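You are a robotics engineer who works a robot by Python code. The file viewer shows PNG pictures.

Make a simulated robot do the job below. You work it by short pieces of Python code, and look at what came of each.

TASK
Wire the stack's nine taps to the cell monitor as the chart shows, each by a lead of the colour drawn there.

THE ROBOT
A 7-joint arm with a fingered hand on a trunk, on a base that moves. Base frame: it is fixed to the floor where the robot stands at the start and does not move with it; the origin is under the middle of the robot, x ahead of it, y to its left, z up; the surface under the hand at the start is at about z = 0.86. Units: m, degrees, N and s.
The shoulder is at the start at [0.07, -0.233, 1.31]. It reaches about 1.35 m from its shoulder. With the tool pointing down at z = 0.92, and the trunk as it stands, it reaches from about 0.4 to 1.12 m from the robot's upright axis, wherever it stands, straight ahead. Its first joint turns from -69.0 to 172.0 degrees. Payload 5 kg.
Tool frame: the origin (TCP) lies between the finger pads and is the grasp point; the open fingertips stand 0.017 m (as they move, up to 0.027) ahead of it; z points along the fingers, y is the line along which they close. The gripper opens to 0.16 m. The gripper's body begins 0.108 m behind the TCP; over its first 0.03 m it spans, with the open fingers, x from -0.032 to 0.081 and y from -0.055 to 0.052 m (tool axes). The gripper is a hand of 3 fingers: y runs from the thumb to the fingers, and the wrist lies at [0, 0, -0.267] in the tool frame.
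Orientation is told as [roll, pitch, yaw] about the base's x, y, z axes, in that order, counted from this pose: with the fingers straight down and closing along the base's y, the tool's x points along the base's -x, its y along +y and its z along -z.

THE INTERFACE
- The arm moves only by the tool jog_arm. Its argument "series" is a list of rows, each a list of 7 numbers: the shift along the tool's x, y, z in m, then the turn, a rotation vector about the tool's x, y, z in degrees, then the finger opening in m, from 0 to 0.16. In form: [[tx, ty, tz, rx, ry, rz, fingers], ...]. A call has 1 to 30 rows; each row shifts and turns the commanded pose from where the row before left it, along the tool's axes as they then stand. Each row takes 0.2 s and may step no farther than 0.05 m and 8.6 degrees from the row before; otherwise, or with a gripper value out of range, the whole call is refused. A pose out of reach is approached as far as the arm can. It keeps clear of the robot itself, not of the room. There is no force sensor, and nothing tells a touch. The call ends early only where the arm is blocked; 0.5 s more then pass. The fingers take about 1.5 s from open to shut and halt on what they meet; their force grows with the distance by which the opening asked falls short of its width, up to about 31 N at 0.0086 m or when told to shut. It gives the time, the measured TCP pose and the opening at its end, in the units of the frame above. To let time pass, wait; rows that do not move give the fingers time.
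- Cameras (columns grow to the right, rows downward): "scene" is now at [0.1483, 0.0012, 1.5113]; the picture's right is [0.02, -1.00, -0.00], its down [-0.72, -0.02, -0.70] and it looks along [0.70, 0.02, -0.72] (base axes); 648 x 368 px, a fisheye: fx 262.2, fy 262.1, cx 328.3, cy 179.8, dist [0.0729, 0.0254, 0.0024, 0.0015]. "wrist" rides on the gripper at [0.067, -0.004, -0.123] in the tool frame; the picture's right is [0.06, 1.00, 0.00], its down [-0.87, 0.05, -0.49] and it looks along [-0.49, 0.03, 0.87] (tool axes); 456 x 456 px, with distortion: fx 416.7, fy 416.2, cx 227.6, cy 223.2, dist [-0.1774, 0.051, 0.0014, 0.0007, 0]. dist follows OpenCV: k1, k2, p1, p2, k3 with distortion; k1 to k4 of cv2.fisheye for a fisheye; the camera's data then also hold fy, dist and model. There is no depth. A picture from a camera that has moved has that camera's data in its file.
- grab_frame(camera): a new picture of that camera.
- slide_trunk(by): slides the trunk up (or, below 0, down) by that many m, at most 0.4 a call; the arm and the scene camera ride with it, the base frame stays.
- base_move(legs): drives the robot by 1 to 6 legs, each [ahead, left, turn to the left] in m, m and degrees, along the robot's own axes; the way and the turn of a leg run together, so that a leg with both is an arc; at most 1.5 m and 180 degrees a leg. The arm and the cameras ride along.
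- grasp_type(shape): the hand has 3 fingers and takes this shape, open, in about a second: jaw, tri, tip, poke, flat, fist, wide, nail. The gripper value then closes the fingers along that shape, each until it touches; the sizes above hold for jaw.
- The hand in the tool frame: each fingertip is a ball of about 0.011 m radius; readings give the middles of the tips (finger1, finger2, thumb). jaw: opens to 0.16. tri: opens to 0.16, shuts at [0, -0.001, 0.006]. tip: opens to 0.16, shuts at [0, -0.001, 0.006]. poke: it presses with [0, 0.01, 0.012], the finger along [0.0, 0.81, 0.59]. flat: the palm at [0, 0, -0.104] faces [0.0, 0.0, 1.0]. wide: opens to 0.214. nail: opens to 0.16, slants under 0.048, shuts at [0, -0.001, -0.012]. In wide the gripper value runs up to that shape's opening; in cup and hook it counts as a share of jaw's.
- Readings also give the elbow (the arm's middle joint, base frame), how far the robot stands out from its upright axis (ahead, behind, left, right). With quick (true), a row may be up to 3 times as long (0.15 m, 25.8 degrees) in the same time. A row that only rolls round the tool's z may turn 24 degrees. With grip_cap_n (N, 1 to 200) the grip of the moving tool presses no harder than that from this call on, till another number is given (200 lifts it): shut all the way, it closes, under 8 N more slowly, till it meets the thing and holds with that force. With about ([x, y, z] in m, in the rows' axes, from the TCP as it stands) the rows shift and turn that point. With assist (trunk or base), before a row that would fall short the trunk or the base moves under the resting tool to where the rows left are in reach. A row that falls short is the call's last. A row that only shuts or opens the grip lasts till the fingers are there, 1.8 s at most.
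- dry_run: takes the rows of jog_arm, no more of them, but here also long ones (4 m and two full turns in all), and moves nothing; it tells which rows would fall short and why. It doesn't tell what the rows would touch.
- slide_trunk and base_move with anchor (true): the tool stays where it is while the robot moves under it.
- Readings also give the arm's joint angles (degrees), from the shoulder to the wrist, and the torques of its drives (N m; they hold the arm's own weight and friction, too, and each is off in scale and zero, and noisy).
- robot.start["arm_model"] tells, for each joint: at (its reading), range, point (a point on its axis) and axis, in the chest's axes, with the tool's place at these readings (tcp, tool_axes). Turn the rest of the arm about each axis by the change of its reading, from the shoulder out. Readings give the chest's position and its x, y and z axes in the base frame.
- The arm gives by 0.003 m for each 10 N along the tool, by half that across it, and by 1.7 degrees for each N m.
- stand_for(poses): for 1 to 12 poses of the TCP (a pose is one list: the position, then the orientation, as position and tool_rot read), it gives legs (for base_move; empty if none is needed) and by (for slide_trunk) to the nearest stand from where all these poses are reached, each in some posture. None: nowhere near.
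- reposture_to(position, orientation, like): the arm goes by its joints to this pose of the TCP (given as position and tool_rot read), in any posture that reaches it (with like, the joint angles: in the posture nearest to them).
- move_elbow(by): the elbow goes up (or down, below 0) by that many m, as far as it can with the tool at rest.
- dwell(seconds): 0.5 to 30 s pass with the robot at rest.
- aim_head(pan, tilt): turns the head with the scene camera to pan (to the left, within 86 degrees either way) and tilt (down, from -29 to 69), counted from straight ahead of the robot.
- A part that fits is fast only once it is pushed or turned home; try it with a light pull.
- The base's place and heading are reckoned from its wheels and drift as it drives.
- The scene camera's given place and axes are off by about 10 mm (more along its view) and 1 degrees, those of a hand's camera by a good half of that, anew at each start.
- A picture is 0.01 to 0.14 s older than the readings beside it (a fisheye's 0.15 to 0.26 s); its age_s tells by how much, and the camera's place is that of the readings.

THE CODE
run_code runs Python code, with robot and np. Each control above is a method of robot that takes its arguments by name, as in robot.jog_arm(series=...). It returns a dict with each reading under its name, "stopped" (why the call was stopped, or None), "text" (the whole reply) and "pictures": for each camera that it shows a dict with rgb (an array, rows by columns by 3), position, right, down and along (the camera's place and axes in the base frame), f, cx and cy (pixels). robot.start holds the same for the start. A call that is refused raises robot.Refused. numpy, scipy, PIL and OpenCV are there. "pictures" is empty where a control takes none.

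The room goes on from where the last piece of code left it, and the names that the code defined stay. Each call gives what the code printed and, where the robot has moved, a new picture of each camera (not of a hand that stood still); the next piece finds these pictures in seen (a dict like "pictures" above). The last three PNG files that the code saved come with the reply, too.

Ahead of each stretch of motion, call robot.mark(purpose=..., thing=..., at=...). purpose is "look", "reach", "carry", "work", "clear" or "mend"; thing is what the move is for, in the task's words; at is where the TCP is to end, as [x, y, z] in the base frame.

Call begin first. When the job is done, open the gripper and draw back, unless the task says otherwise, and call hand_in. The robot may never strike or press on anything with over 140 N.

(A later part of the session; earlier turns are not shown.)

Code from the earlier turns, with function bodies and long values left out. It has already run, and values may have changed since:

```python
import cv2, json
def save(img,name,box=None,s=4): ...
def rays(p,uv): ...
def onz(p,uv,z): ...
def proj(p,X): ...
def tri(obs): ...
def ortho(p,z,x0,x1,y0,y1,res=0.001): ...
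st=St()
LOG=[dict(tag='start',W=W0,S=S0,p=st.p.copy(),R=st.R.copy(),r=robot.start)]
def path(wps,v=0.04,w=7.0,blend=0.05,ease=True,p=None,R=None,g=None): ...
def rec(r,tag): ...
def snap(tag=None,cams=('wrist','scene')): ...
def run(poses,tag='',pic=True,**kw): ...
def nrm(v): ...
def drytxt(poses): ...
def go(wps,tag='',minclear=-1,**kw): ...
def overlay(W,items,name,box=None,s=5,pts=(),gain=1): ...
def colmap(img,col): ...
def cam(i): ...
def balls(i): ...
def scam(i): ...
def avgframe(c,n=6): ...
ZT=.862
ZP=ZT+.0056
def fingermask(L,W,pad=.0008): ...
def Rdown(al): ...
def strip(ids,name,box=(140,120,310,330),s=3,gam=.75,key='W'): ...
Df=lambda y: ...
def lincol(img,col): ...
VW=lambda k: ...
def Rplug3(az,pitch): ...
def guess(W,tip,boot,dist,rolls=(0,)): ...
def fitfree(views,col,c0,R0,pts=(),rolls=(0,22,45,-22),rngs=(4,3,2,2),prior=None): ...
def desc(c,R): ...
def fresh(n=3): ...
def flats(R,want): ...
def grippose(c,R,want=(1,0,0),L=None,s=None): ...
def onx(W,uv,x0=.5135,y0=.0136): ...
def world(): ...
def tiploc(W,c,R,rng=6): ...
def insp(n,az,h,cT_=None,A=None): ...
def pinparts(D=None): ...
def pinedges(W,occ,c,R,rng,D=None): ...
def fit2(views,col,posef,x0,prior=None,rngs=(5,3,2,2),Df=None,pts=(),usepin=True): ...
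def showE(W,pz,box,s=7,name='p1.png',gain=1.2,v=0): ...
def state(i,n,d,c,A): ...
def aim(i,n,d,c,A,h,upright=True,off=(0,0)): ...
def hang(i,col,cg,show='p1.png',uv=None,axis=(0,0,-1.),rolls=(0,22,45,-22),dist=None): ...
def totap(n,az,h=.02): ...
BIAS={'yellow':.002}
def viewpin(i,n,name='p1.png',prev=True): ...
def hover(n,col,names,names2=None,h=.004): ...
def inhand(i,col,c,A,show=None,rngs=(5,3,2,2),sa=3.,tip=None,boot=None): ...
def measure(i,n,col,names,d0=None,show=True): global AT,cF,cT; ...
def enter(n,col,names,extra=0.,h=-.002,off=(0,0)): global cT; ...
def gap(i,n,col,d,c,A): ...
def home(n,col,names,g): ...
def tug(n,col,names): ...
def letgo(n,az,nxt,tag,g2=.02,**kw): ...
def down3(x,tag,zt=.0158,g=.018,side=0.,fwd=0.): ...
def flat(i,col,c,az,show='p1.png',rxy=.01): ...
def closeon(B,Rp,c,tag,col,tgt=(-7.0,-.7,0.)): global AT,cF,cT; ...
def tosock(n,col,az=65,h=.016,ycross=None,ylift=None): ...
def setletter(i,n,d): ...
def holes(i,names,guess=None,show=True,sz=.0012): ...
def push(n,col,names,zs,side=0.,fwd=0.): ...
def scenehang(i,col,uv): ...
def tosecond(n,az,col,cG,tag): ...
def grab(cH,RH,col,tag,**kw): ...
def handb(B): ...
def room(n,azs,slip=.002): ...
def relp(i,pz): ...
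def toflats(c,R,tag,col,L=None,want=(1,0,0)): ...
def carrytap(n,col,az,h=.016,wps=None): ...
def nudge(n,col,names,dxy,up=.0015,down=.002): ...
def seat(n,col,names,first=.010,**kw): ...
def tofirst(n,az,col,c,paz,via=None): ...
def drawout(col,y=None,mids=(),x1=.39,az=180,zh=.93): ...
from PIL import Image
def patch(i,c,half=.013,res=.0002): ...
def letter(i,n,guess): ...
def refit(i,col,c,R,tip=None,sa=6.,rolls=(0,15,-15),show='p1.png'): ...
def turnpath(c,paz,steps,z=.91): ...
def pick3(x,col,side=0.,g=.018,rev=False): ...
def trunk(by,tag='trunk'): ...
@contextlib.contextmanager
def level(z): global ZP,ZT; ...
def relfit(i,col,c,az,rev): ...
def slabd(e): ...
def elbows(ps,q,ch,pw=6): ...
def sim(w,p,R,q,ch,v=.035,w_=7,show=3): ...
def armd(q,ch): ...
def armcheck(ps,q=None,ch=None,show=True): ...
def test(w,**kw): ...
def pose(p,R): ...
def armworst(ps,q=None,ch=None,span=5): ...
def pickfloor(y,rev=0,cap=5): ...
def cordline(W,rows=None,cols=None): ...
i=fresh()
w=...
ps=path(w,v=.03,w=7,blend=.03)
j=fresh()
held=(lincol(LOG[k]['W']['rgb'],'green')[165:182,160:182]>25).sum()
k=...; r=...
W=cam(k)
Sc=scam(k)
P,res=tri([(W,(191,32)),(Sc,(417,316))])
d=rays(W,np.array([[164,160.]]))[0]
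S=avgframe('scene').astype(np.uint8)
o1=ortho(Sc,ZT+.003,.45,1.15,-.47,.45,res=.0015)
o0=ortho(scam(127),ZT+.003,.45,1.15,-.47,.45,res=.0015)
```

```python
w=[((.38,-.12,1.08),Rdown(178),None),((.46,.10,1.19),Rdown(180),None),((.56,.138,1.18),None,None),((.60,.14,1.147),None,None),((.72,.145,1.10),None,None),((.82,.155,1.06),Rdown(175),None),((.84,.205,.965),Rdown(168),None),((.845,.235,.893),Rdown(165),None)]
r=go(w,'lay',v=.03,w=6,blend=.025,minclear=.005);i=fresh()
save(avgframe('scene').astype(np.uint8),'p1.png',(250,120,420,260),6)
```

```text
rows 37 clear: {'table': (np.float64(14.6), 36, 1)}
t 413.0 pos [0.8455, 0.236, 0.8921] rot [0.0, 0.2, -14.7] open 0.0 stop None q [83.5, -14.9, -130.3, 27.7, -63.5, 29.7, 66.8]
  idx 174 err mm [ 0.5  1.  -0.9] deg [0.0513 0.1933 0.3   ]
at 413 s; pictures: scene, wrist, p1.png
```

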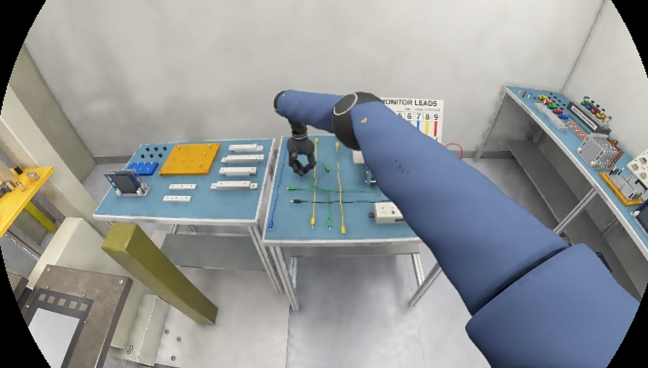

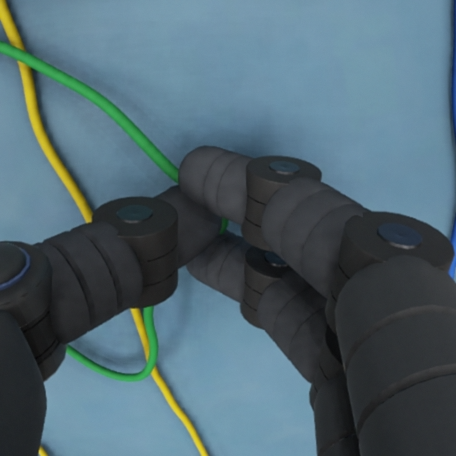

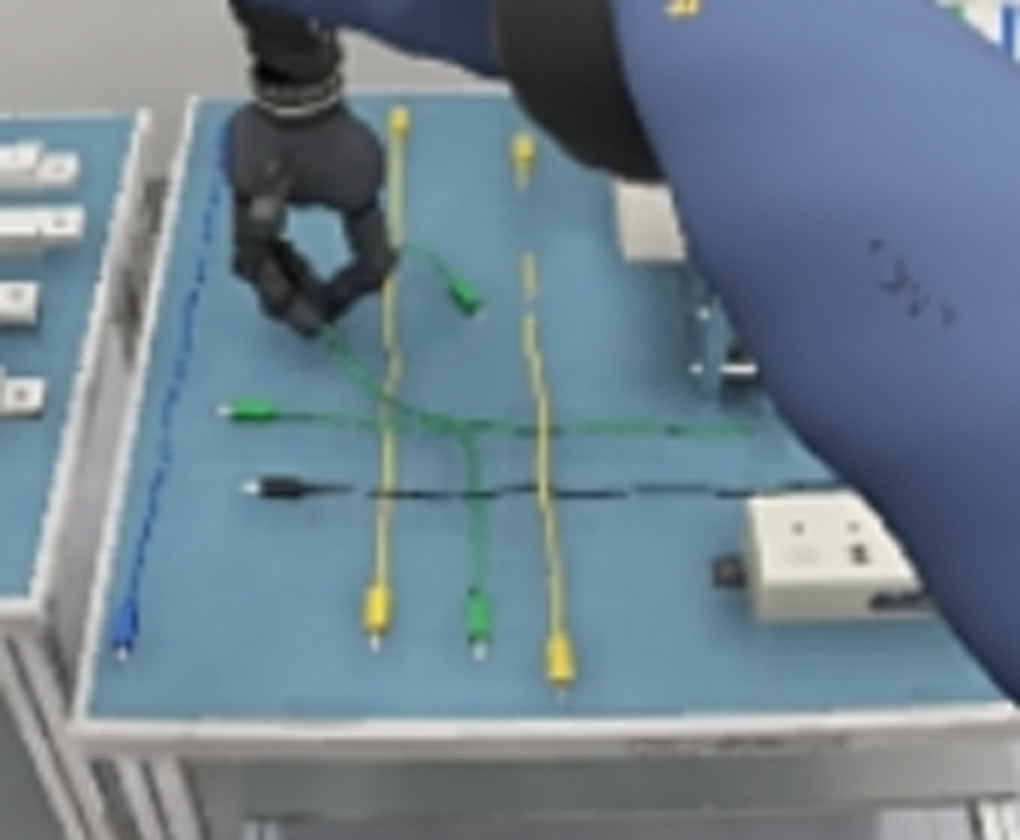

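```python
Sc=scam(i);cA=onz(Sc,np.array([[250+477/6-.5,120+617/6-.5]]),ZP)[0];print(cA);cA=cA[:2]+[-.006,.001]
p=st.p.copy();robot.mark(purpose="clear",thing="the green lead's cord",at=list(p+[0,0,.03]))
r=run([(p-[0,0,.006],st.R,.03)],'rel',pic=False)
robot.mark(purpose="reach",thing="the green lead's first plug",at=[cA[0],cA[1],.878])
r=go([(p+[-.015,-.006,.035],None,.026),((cA[0]+.05,cA[1]+.02,.945),Rdown(180),.019),((cA[0],cA[1],.91),Rdown(180),.019)],'pre',v=.035,w=7,blend=.025,minclear=.005)
i=fresh();x,y=flat(i,'green',cA,180)
```

```text
[0.5962 0.1124 0.8676]
t 413.7 pos [0.8456, 0.2365, 0.8853] rot [-0.1, 0.2, -14.6] open 0.0113 stop None q [82.8, -15.5, -131.2, 26.1, -63.3, 30.6, 66.4]
  idx 175 err mm [ 0.6  1.5 -1.7] deg [-0.0456  0.2189  0.4002]
rows 11 clear: {'table': (np.float64(23.6), 0, 1)}
t 417.5 pos [0.591, 0.1148, 0.9123] rot [0.1, 0.2, -0.1] open 0.0197 stop None q [92.2, 15.1, -119.6, 96.0, -60.9, -1.0, 80.2]
  idx 176 err mm [0.8012 1.4005 2.3   ] deg [ 0.1002  0.1999 -0.1002]
flat [  0.592    0.1145 154.462 ] [63] 0.8 score 0.70 | free z [  0.5914   0.1146   0.8648 147.5836] 0.27
at 418 s; pictures: scene, wrist, p1.png
```

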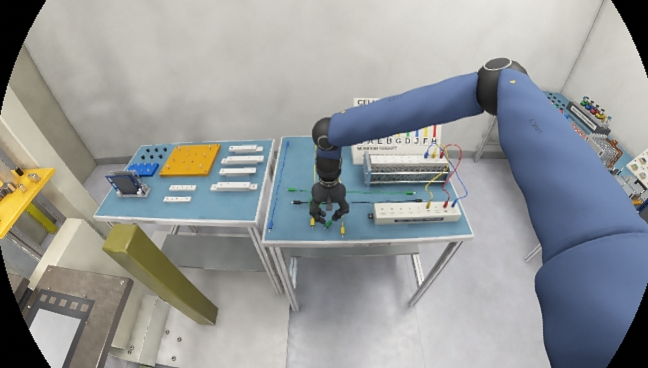

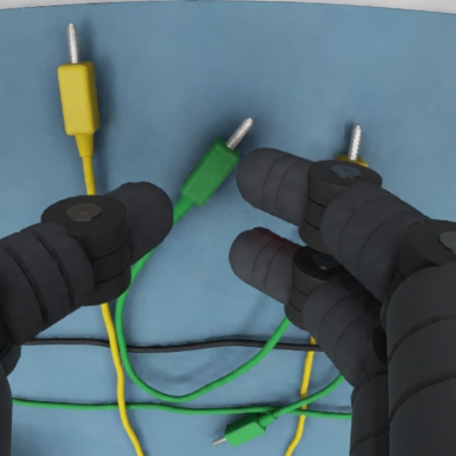

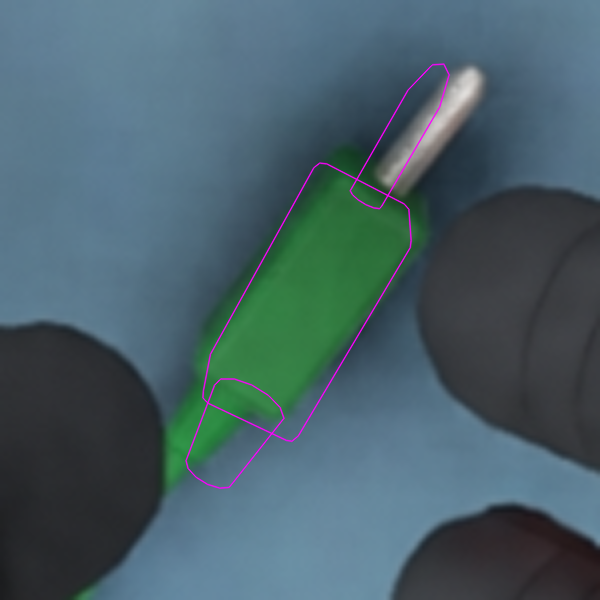

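```python
x,y=flat(i,'green',y[:2],146);W=cam(i)
o=ortho(W,ZT+.003,.50,.95,-.02,.32,res=.0006);S=avgframe('scene').astype(np.uint8);Sc=scam(i);Sc['rgb']=S;o2=ortho(Sc,ZT+.003,.50,.95,-.02,.32,res=.0006)
Image.fromarray(np.concatenate([o,o2],1)).save('p2.png');print(onz(W,np.array([[243,431.],[214,444]]),ZP))
```

```text
flat [  0.5898   0.1149 146.685 ] [117] 0.22 score 0.92 | free z [  0.5899   0.1149   0.8675 146.6907] 0.23
[[0.7706 0.1433 0.8676]
 [0.7871 0.1248 0.8676]]
at 418 s; pictures: p1.png, p2.png
```

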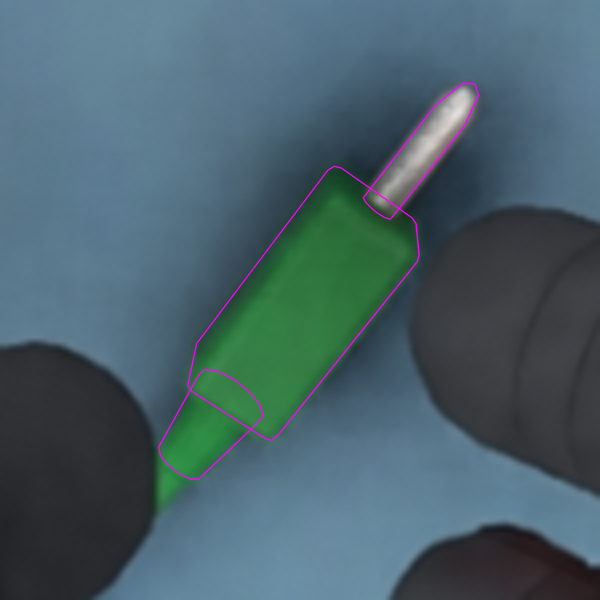

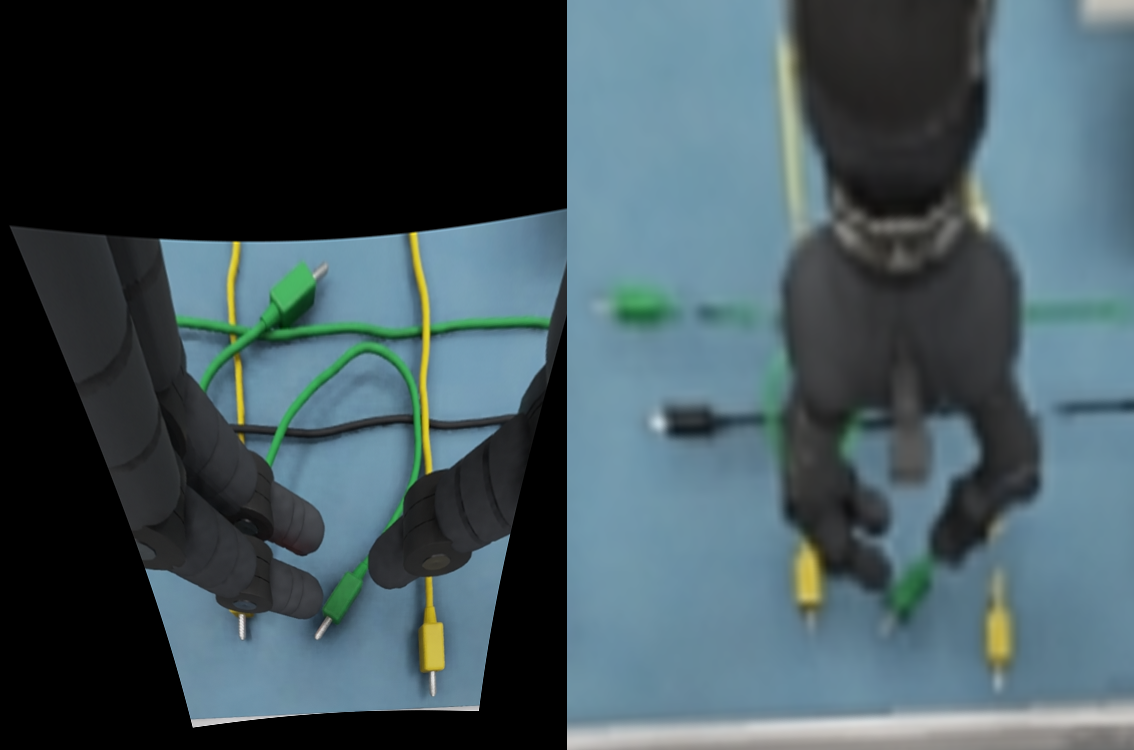

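```python
S=avgframe('scene',10).astype(np.uint8);save((255*(S/255.)**.75).astype(np.uint8),'p1.png',(295,180,360,240),14)
save((255*(W['rgb']/255.)**.65).astype(np.uint8),'p2.png',(200,200,420,456),4)
C1=cordline(W,rows=range(322,395,6));g=lincol(W['rgb'],'green')
for v in (322,335,350,365,380):
    s=g[v,230:300] if v<385 else None;j=s.argmax()+230;print(v,j,(g[v,j-15:j+15]>g[v,j]*.5).sum())
```

```text
322 286 8
335 278 10
350 266 10
365 249 12
380 230 17
at 418 s; pictures: p1.png, p2.png
```

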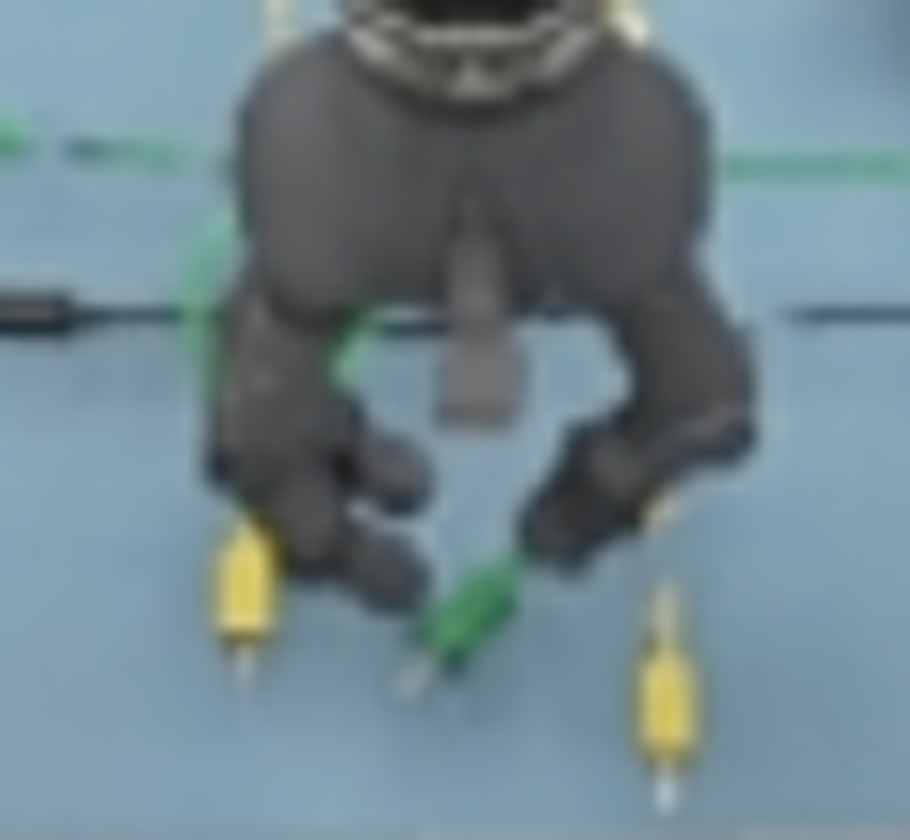

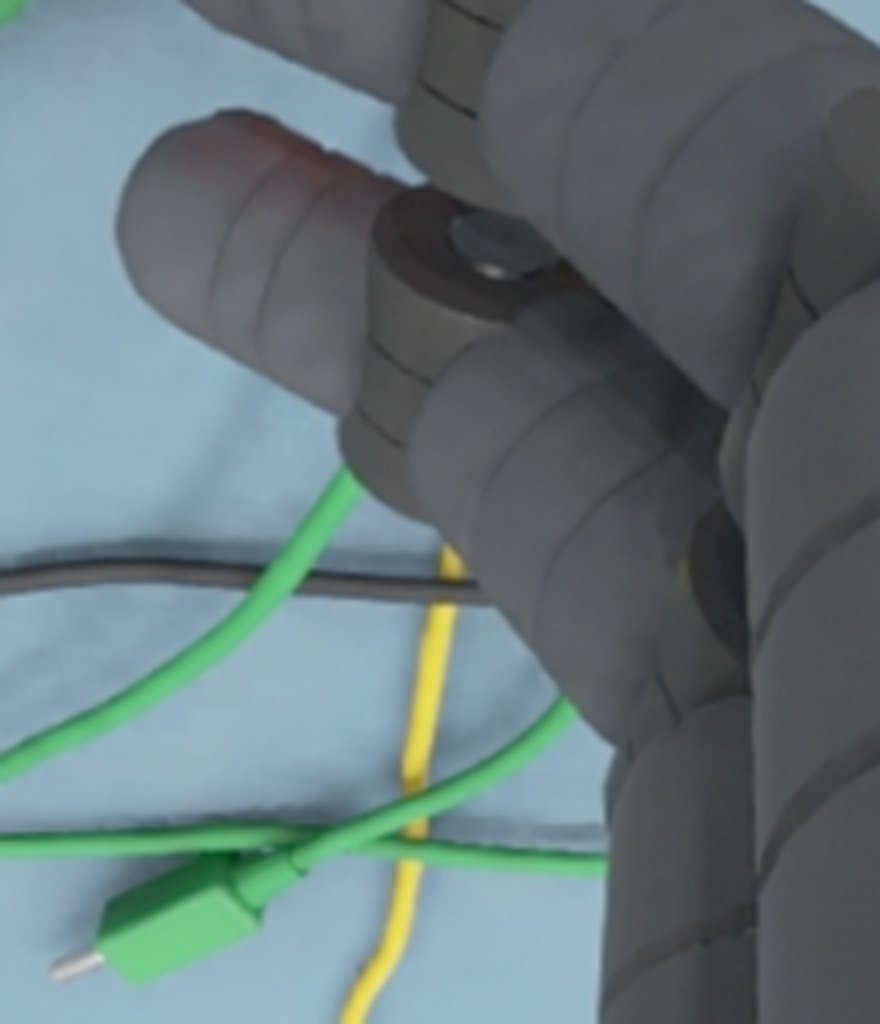

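```python
Sc=scam(i);Sc['rgb']=S
pts=[]
for uv in ((286,322),(278,335),(266,350),(249,365),(342,378),(325,392)):
    pts+=[onz(W,np.array([uv],float),z)[0] for z in(.864,.884,.904)]
    print(uv,[np.round(proj(Sc,onz(W,np.array([uv],float),z))[0],1).tolist() for z in(.864,.884,.904)])
g=lincol(S,'green');np.set_printoptions(linewidth=200)
print('cols 305..326');print(np.clip(g[194:212,305:327],0,99).astype(int))
print(np.round(balls(i),3))
```

```text
(286, 322) [[317.6, 207.1], [318.5, 207.5], [319.4, 208.1]]
(278, 335) [[318.5, 205.2], [319.3, 205.9], [320.1, 206.6]]
(266, 350) [[320.0, 202.9], [320.7, 203.8], [321.3, 204.7]]
(249, 365) [[322.3, 200.6], [322.7, 201.7], [323.1, 202.8]]
(342, 378) [[308.3, 198.2], [310.1, 199.5], [311.9, 200.9]]
(325, 392) [[310.5, 195.8], [312.1, 197.3], [313.7, 199.0]]
cols 305..326
[[ 8  7  8  9 12 15 13  7  2  0  0  0  0  0  0  0  0  0  0  0  0  0]
 [ 8  7  8 12 18 23 22 11  3  0  0  0  0  0  0  0  0  0  0  0  0  0]
 [ 7  8  9 16 27 33 27 13  4  0  0  0  0  0  0  0  0  0  0  0  0  0]
 [ 7  8 14 23 33 34 24 12  3  0  0  0  0  0  0  0  0  0  0  0  0  0]
 [ 7  9 17 29 36 30 16  6  1  0  0  0  0  0  0  0  0  0  0  0  0  0]
 [ 7 10 20 33 34 24 11  4  1  0  0  0  0  0  0  0  0  0  0  0  0  0]
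 [ 6 10 21 34 34 19  7  1  0  0  0  0  0  0  1  2  2  2  1  0  0  0]
 [ 6  8 21 34 33 18  5  1  0  0  0  0  0  0  3  7  9  8  5  3  1  0]
 [ 5  8 20 33 32 18  5  1  0  0  0  0  0  1  7 14 18 15  8  4  2  0]
 [ 5  9 19 31 31 17  4  0  0  0  0  0  1  4 14 23 24 17  9  5  2  2]
 [ 6  8 17 28 28 17  6  1  0  0  0  0  3 10 22 29 24 15  8  5  4  3]
 [ 6  8 13 22 25 17  7  1  0  0  0  1  5 15 27 29 21 12  7  5  5  3]
 [ 5  7 10 17 22 17  8  2  0  0  0  1  6 16 25 23 15  9  7  5  5  4]
 [ 6  6  9 13 17 15  7  2  0  0  0  0  4 10 16 14 10  7  6  7  6  4]
 [ 6  6  7  9 11 10  5  1  0  0  0  0  1  4  6  7  6  5  6  6  5  3]
 [ 6  7  6  7  7  4  2  0  0  0  0  0  0  1  2  3  4  5  5  6  5  3]
 [ 6  6  7  5  4  2  0  0  0  0  0  0  0  0  0  1  2  4  5  5  4  3]
 [ 7  7  6  6  3  2  1  0  0  0  0  0  0  0  0  0  1  1  3  3  4  4]]
[[0.576 0.134 0.905]
 [0.606 0.134 0.905]
 [0.591 0.091 0.906]]
at 418 s; pictures: none, as the robot has not moved
```

```python
def pickflat(y,col,rev=0,cap=5,side=0.):
    with level(y[2]-.0066):
        i=down3([y[0],y[1],y[3]+180*rev],col+'down',g=.018,zt=.015,side=side)
    y3,cc=relfit(i,col,y[:3]-[0,0,.0012],y[3],rev)
    if abs(cc[0])>.004 or abs(cc[1])>.0045 or cc[2]>.013: strip([i],'p2.png',box=(140,120,290,310),s=3.3);print('NOT CLOSED');return False
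    p=st.p+st.R@[cc[0],(cc[1]+.0005)*.6,0]-[0,0,np.clip(cc[2]-.0095,0,.002)]
    r=run([(p,st.R,0.)]*3,col+'close',grip_cap_n=cap);j=fresh();print(r['fingertips'],r['opening']);strip([i,j],'p2.png',box=(140,120,290,310),s=3.3);return True
pickflat(y,'green')
save((255*(avgframe('scene')/255.)**.75).astype(np.uint8),'p1.png',(295,180,360,240),12)
```

```text
rows 9 clear: {'table': (np.float64(-1.8), 8, 1)}
t 419.7 pos [0.5903, 0.1136, 0.8781] rot [-0.5, 0.1, -33.2] open 0.0192 stop None q [87.1, 15.9, -115.6, 93.3, -64.3, -4.2, 110.4]
  idx 177 err mm [ 0.8996 -0.8467  2.6965] deg [-0.3633  0.3578  0.1097]
[[0.0148, 0.0187, 0.006], [-0.0148, 0.0199, 0.006], [-0.0002, -0.0212, 0.005]] ball heights [10.  10.  11.3]
plug in tool [ 1.1  0.8 12.5] [127] 0.24
t 420.8 pos [0.5905, 0.1138, 0.8789] rot [-0.9, 0.0, -33.2] open 0.0066 stop None q [87.2, 15.5, -115.6, 93.0, -64.8, -4.0, 110.4]
  idx 178 err mm [ 1.5997 -1.9315  5.4965] deg [-0.7526  0.4935  0.1093]
[[0.0152, 0.012, 0.0069], [-0.015, 0.0123, 0.0068], [0.0014, -0.0198, 0.0063]] 0.0066
at 421 s; pictures: scene, wrist, p2.png, p1.png
```

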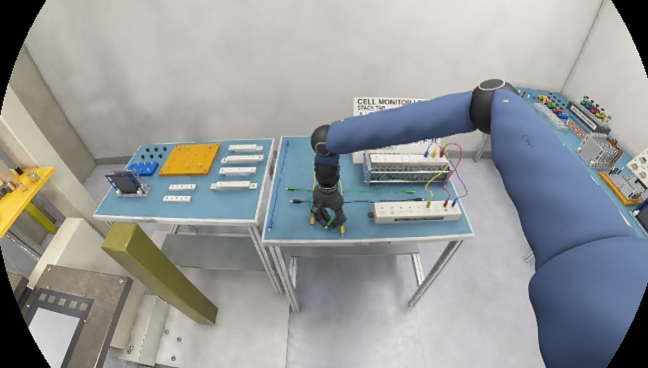

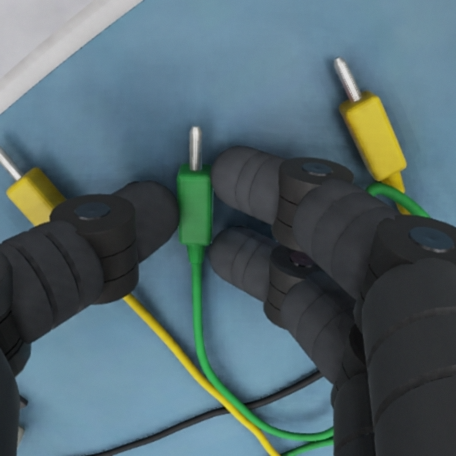

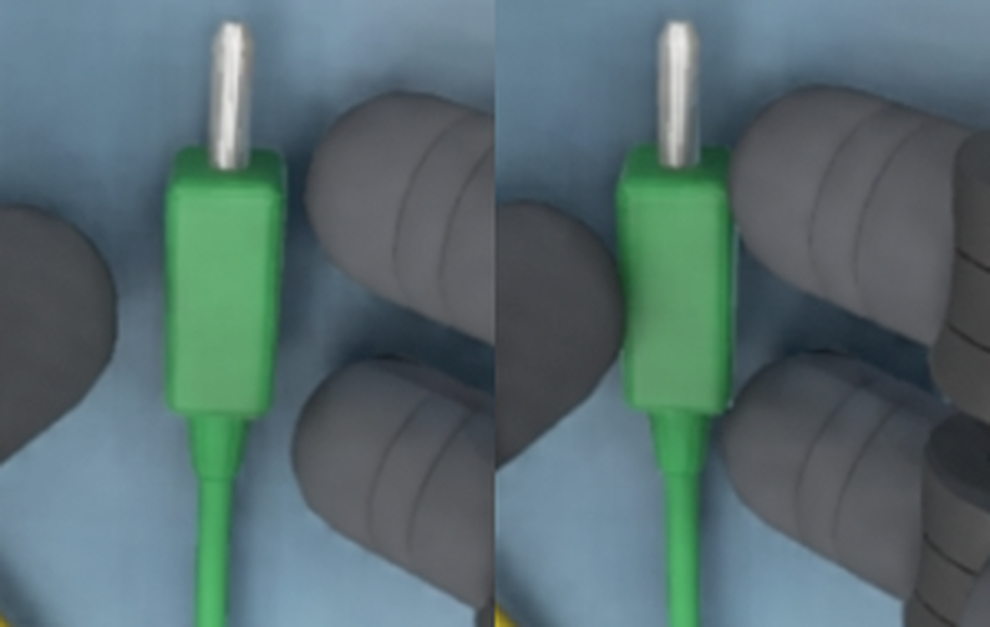

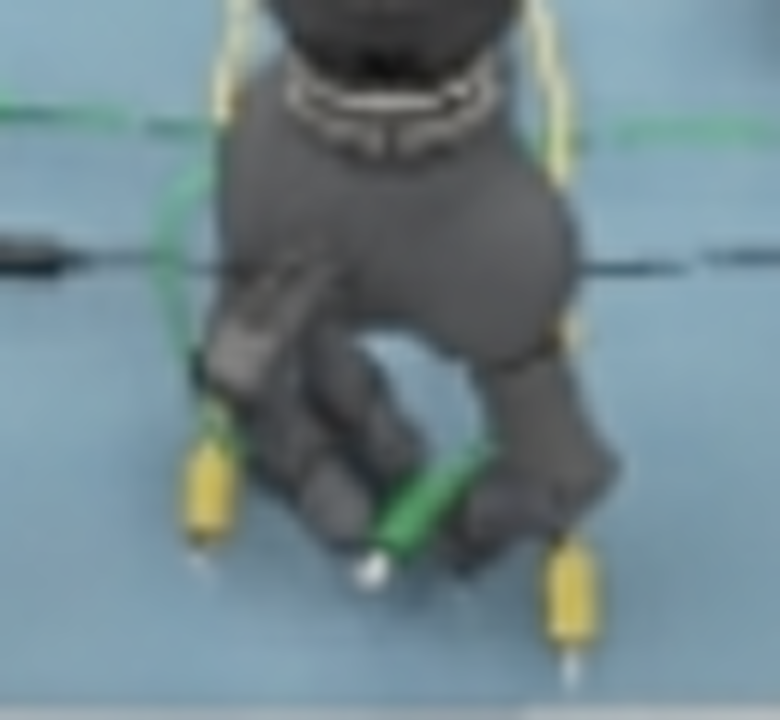

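```python
def drawout(col,y=None,mids=(),x1=.39,az=180,zh=.93,v=.024,end=(0,.82,-27)):
    p=st.p.copy();up=max(LOG[-1]['p'][2]-p[2],0);y=p[1] if y is None else y;xe=x1-(y-.1)*.05
    robot.mark(purpose="carry",thing="the %s plug, over the table's edge to take it there by its flats"%col,at=[xe+end[0],y,end[1]])
    r=go([(p+[0,0,.008+up],None,None),(p+st.R[:,0]*.008+[0,0,.02+up],None,None)]+list(mids)+[((xe+.11,y,zh),Rplug3(az,6),None),((xe+.01,y,zh-.01),Rplug3(az,0),None),((xe-.005,y,.865),Rplug3(az,-14),None),((xe+end[0],y,end[1]),Rplug3(az,end[2]),None)],'out',v=v,w=6,blend=.014)
    print(r['fingertips'],r['opening']);i=len(LOG)-1
    r=run([(st.p,st.R,.036)],'rel',grip_cap_n=200,pic=False);r=robot.dwell(seconds=1.0);rec(r,'settle');snap();j=fresh()
    strip([i,j],'p2.png',box=(100,60,330,330),s=2);return np.array([xe+.09,y,.725])
cg=drawout('green',y=.118,zh=.915,mids=[((.555,.118,.908),Rplug3(168,3),None)])
save(LOG[-1]['S']['rgb'],'p1.png',(260,130,400,300),5)
```

```text
rows 17 clear: {'table': (np.float64(6.5), 0, 1)}
t 424.7 pos [0.3902, 0.1173, 0.8201] rot [0.1, -26.7, 0.1] open 0.0082 stop None q [81.8, 4.5, -131.6, 120.6, -70.5, -51.9, 120.2]
  idx 179 err mm [ 1.1 -0.7  0.1] deg [0.089  0.3001 0.1452]
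[[0.0144, 0.0117, 0.0057], [-0.0142, 0.0124, 0.0057], [0.0004, -0.0185, 0.0055]] 0.0082
t 426.0 pos [0.3904, 0.1172, 0.8201] rot [0.0, -26.7, 0.2] open 0.0343 stop None q [81.8, 4.5, -131.7, 120.5, -70.6, -51.9, 120.3]
  idx 180 err mm [ 1.3 -0.8  0.1] deg [-0.0005  0.3     0.2   ]
at 429 s; pictures: scene, wrist, p2.png, p1.png
```

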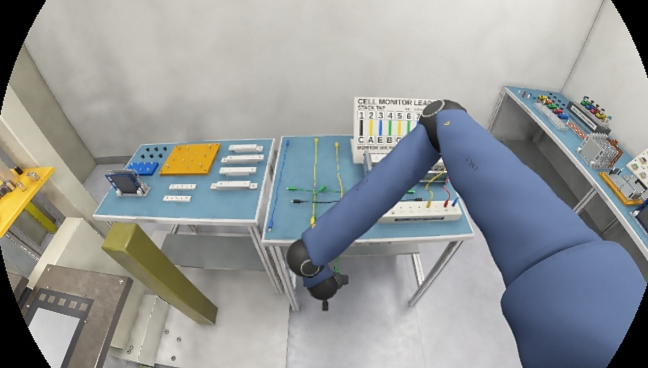

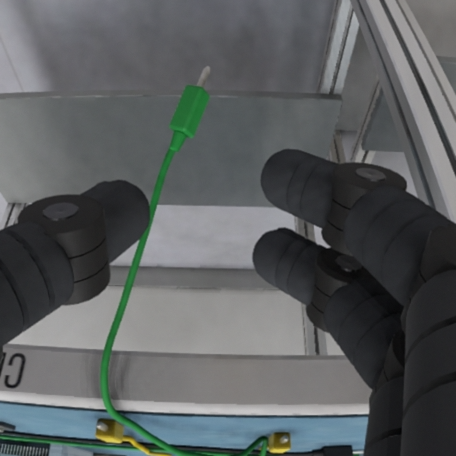

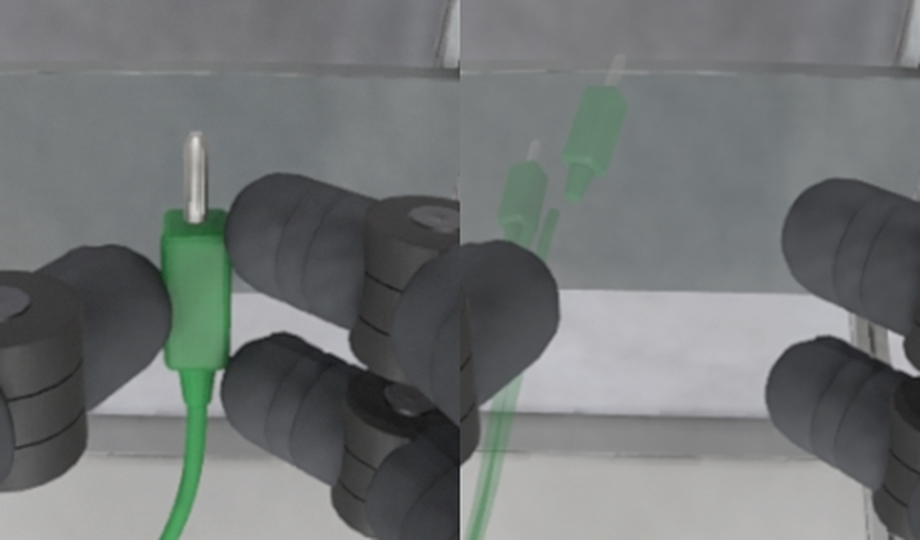

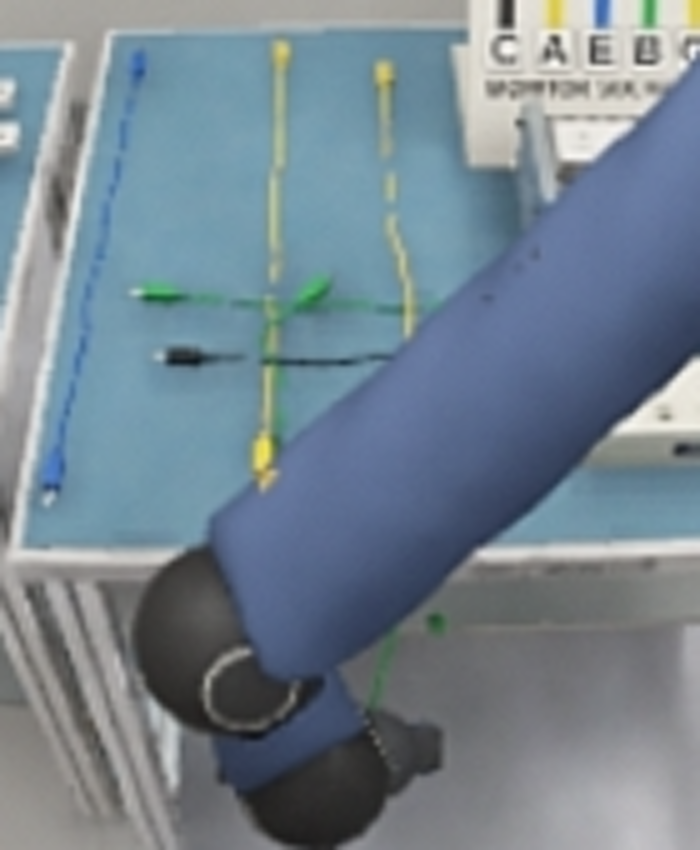

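```python
def settle(col,maxs=12,tol=1.2):
    def cen():
        W=robot.grab_frame(camera='wrist')['pictures']['wrist'];m=((colmap(W['rgb'],col)>.55)&~fingermask(LOG[-1],None,.001)).astype(np.uint8);m[330:]=0;dt=cv2.distanceTransform(m,cv2.DIST_L2,5)
        mm=dt>dt.max()*.72;return np.array(np.nonzero(mm)).mean(1)[::-1]
    t=0
    while True:
        c=np.array([cen() for _ in range(4)]);sp=np.ptp(c,axis=0).max();print('spread px %.1f'%sp)
        if sp<tol or t>=maxs: break
        r=robot.dwell(seconds=2.);rec(r,'settle');t+=3
    snap();return fresh()
i=settle('green');cH,RH=hang(i,'green',[.485,.09,.725])
```

```text
spread px 4.3
spread px 0.3
   (0.11, [58]) c [0.4964 0.0674 0.69  ] droop 81.1 az 144.2 left [-0.36  0.92  0.13]
   (0.11, [58]) c [0.4964 0.0674 0.6899] droop 81.1 az 144.4 left [-0.36  0.92  0.13]
   (0.11, [58]) c [0.4964 0.0674 0.6899] droop 81.1 az 144.1 left [-0.36  0.92  0.13]
at 434 s; pictures: scene, wrist, p1.png
```

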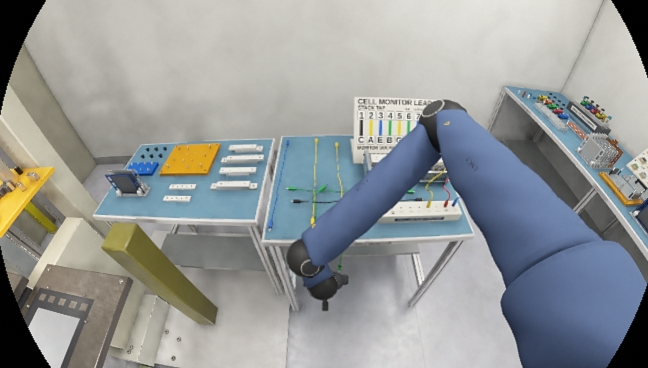

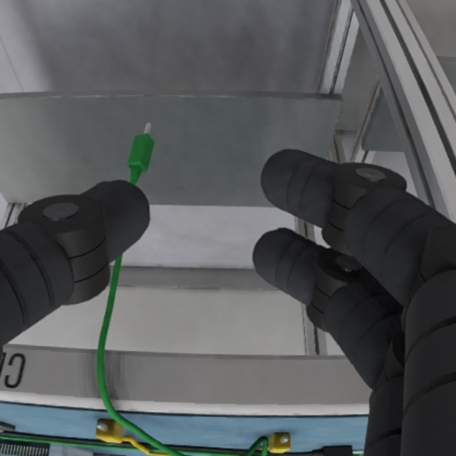

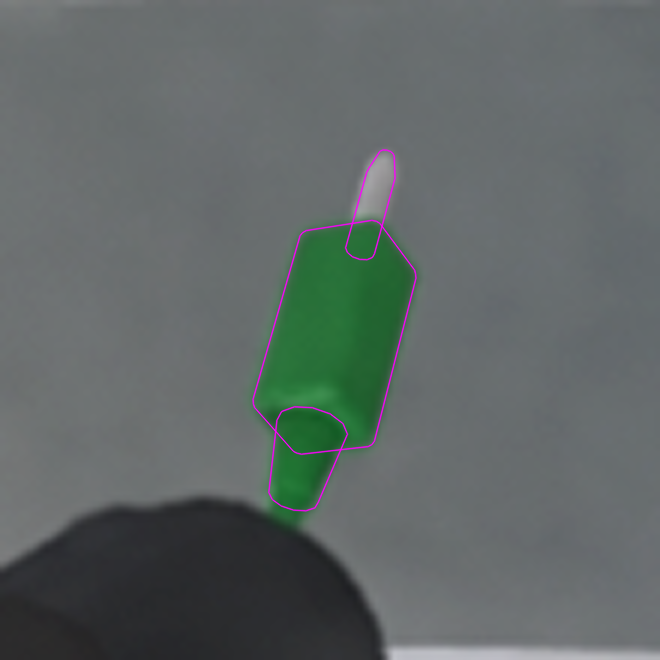

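```python
def farfix(i,col,cH,show=True):
    W=cam(i);Sc=scam(i);S=avgframe('scene');u0=proj(Sc,cH)[0];cm=cv2.GaussianBlur(lincol(S,col),(0,0),1.3);x0,y0=np.round(u0).astype(int);sub=cm[y0-6:y0+7,x0-6:x0+7]
    w_=np.clip(sub-(sub.max()*.7+np.median(sub)*.3),0,None);yy,xx=np.mgrid[y0-6:y0+7,x0-6:x0+7];u=((xx*w_).sum()/w_.sum(),(yy*w_).sum()/w_.sum())
    P,res=tri([(W,proj(W,cH)[0]),(Sc,u)]);d=nrm(cH-W['position']);print('scene',np.round(u,1),'pred',np.round(u0,1),'along ray mm %.1f'%((P-cH)@d*1e3),np.round(res,1).tolist());return d,(P-cH)@d
d,s_=farfix(i,'green',cH)
cH=cH+d*np.clip((s_+.004)/2,-.004,.010)
st.q0=-6;BIAS['green']=.002
robot.mark(purpose="reach",thing="the green lead's first plug, hanging at the edge",at=list(grippose(cH,RH)[0]))
c1,R1,B=grab(cH,RH,'green','g1')
```

```text
scene [339.1 266.9] pred [338.8 267.7] along ray mm 8.4 [[0.2, 0.1], [0.0, 0.0]]
rows 12 clear: {'table': (np.float64(21.5), 11, 2)}
t 436.9 pos [0.5055, 0.0639, 0.6994] rot [23.4, -21.5, -12.0] open 0.0344 stop None q [64.2, 35.0, -120.8, 104.7, -11.5, -39.7, 49.0]
  idx 183 err mm [-0.4157 -0.138  -0.8411] deg [-0.3503  0.1385 -0.1552]
   (0.2, [135]) c [0.4863 0.0648 0.6989] droop 85.4 az 89.3 left [-0.23  0.97  0.08]
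   (0.25, [122]) c [0.4953 0.0669 0.6889] droop 85.0 az 121.7 left [0.05 1.   0.07]
   (0.26, [136]) c [0.4934 0.0666 0.6924] droop 84.4 az 132.3 left [-0.36  0.93  0.09]
[[2.1, 26.7, 16.4], [11.4, -30.9, 13.0]]
NOT CLOSED [ 6.7321 -2.1034 14.6603]
at 437 s; pictures: scene, wrist, p2.png
```

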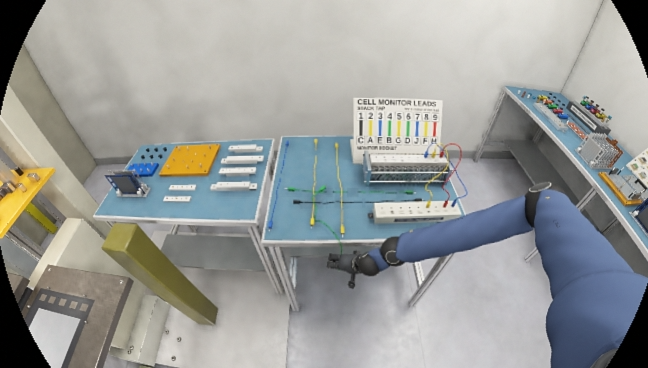

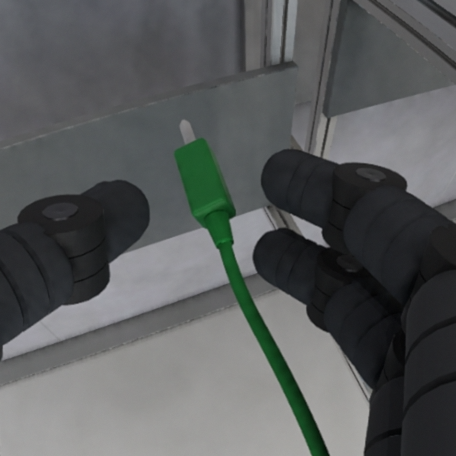

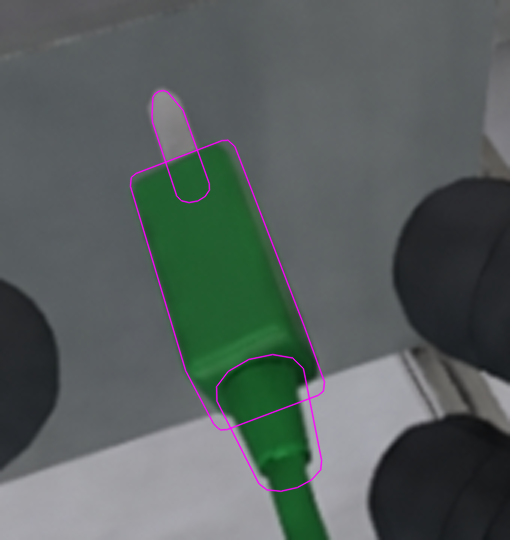

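```python
j=len(LOG)-1
out=fitfree([VW(i),VW(j)],'green',cH,RH,rolls=(0,12,-12),rngs=(8,6,4,3,3,2,2))
for o in out: print(o[1:3],desc(o[3],flats(o[4],np.array([1.,0,0]))))
c2,R2=out[0][3],flats(out[0][4],np.array([1.,0,0]))
out=fitfree([VW(j)],'green',c2,R2,rolls=(0,8,-8),rngs=(4,3,3,2,2))
for o in out: print(' single',o[1:3],desc(o[3],flats(o[4],np.array([1.,0,0]))),np.round(relp(j,(o[3],flats(o[4],np.array([1.,0,0])))),1)[[0,2]].tolist())
print(np.round(relp(j,(c2,R2)),1)[[0,2]].tolist())
a=overlay(cam(j),[(c2,R2)],None,(150,105,270,265),5,gain=1.5);b=overlay(cam(j),[(out[0][3],out[0][4])],None,(150,105,270,265),5,gain=1.5)
Image.fromarray(np.concatenate([a,b],1)).save('p1.png')
```

```text
(0.18, [53, 133]) c [0.4963 0.0674 0.6895] droop 83.8 az 138.8 left [-0.42  0.9   0.1 ]
(0.18, [53, 133]) c [0.4963 0.0674 0.6895] droop 83.8 az 138.8 left [-0.42  0.9   0.1 ]
(0.18, [53, 133]) c [0.4963 0.0674 0.6895] droop 83.8 az 138.8 left [-0.42  0.9   0.1 ]
 single (0.26, [136]) c [0.4934 0.0666 0.6924] droop 84.4 az 132.4 left [-0.36  0.93  0.09] [[-5.0, 25.7, 12.4], [4.1, -31.1, 1.9]]
 single (0.27, [136]) c [0.4934 0.0666 0.6924] droop 84.4 az 132.5 left [-0.36  0.93  0.09] [[-5.0, 25.7, 12.4], [4.1, -31.1, 1.9]]
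 single (0.27, [136]) c [0.4934 0.0666 0.6924] droop 84.4 az 132.4 left [-0.36  0.93  0.09] [[-5.0, 25.7, 12.4], [4.1, -31.1, 1.9]]
[[-7.7, 25.7, 10.7], [1.3, -30.3, -2.9]]
at 437 s; pictures: p1.png
```

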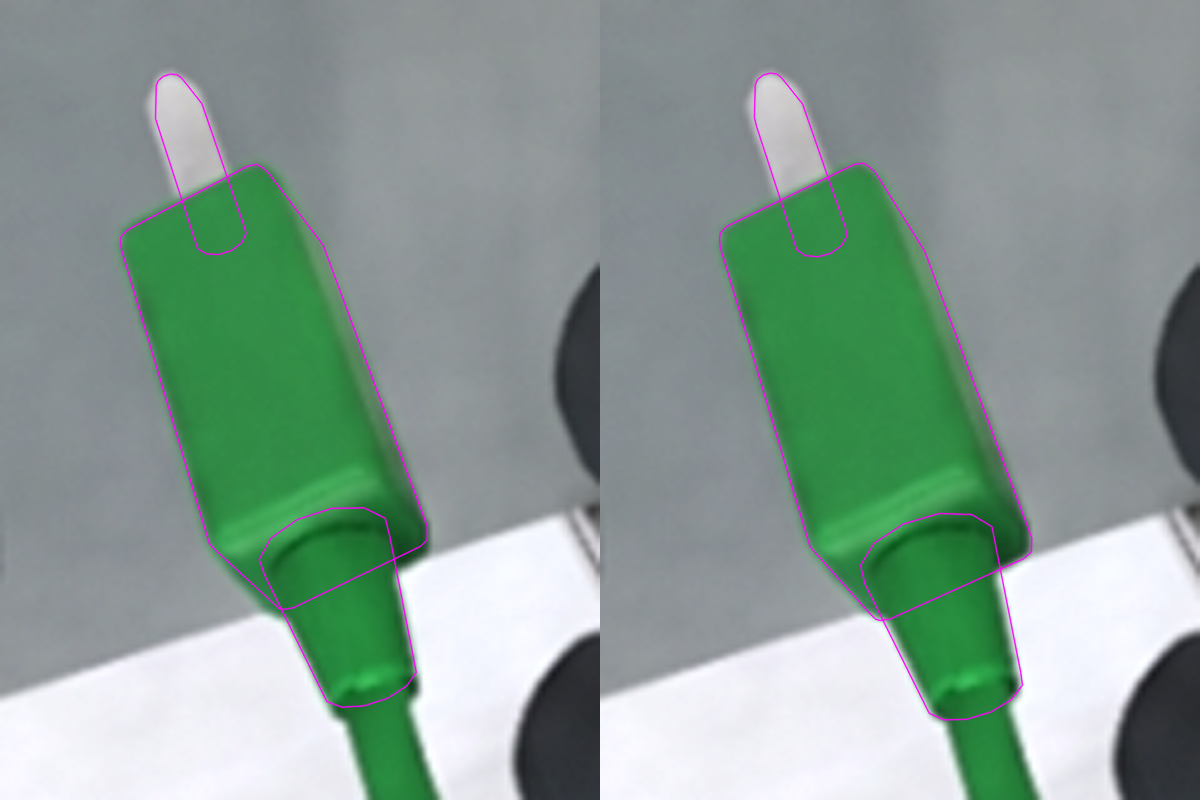

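```python
cs,Rs=out[0][3],flats(out[0][4],np.array([1.,0,0]))
B=.75*relp(j,(cs,Rs))+.25*relp(j,(c2,R2))
closeon(B,Rs,cs,'g1close','green',tgt=(-7.3,-.7,0.))
```

```text
shift [-6.2  1.9 -6.4]
t 438.8 pos [0.499, 0.0627, 0.7071] rot [23.4, -21.5, -12.0] open 0.0 stop None q [64.4, 35.6, -120.7, 106.1, -11.7, -40.5, 49.0]
  idx 184 err mm [-0.7241 -0.3244  0.3067] deg [-0.3503  0.1385 -0.1552]
[[0.0148, 0.0162, 0.0071], [-0.0149, 0.0018, 0.003], [0.0003, -0.0088, 0.0035]]
in hand 0.17 [69] [10.5  1.6 10.6] axis [ 0.335 -0.435  0.836] turn [ 2.9 -2.5 -2.4] tip [ 20.  -10.8  34.3] balls [[-7.8, 13.5, 1.0], [-4.8, -15.5, -0.3]]
at 439 s; pictures: scene, wrist, p1.png
```

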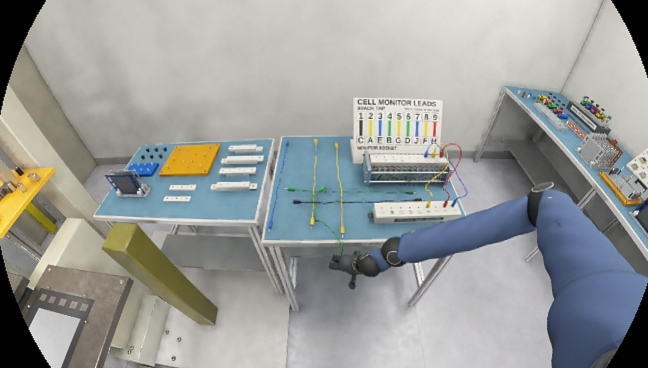

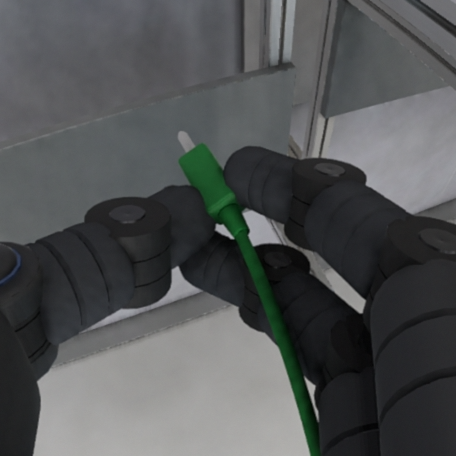

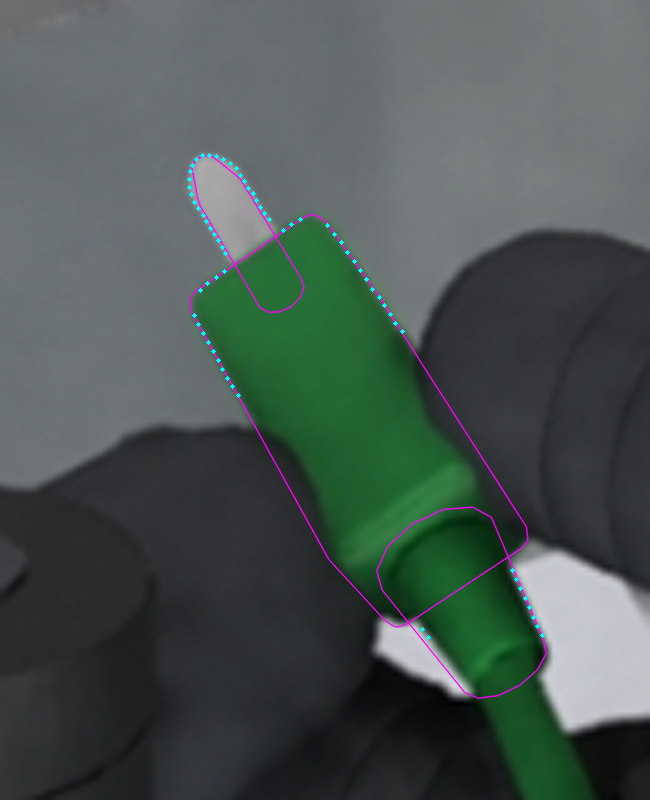

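```python
st.q0=-6.3
room('D',[55,65,75])
tosock('D','green',az=65,ylift=.12)
```

```text
55 {'panel': [6, 3, 1], 'F': [7, 5, 4]}
65 {'panel': [6, 3, 1], 'F': [15, 14, 14]}
75 {'panel': [6, 3, 1], 'F': [24, 25, 24]}
rows 35 clear: {'mon': (np.float64(34.4), 34, 3), 'table': (np.float64(9.2), 4, 2), 'pF': (np.float64(32.9), 34, 3)}
t 447.4 pos [0.6502, -0.1976, 0.9652] rot [27.6, -19.3, 27.5] open 0.0 stop None q [88.3, 55.9, -113.7, 93.5, -41.7, 21.4, 8.9]
  idx 186 err mm [0.0041 1.0499 1.5617] deg [-0.0443  0.2822 -0.2791]
at 448 s; pictures: scene, wrist, p1.png, p2.png
```

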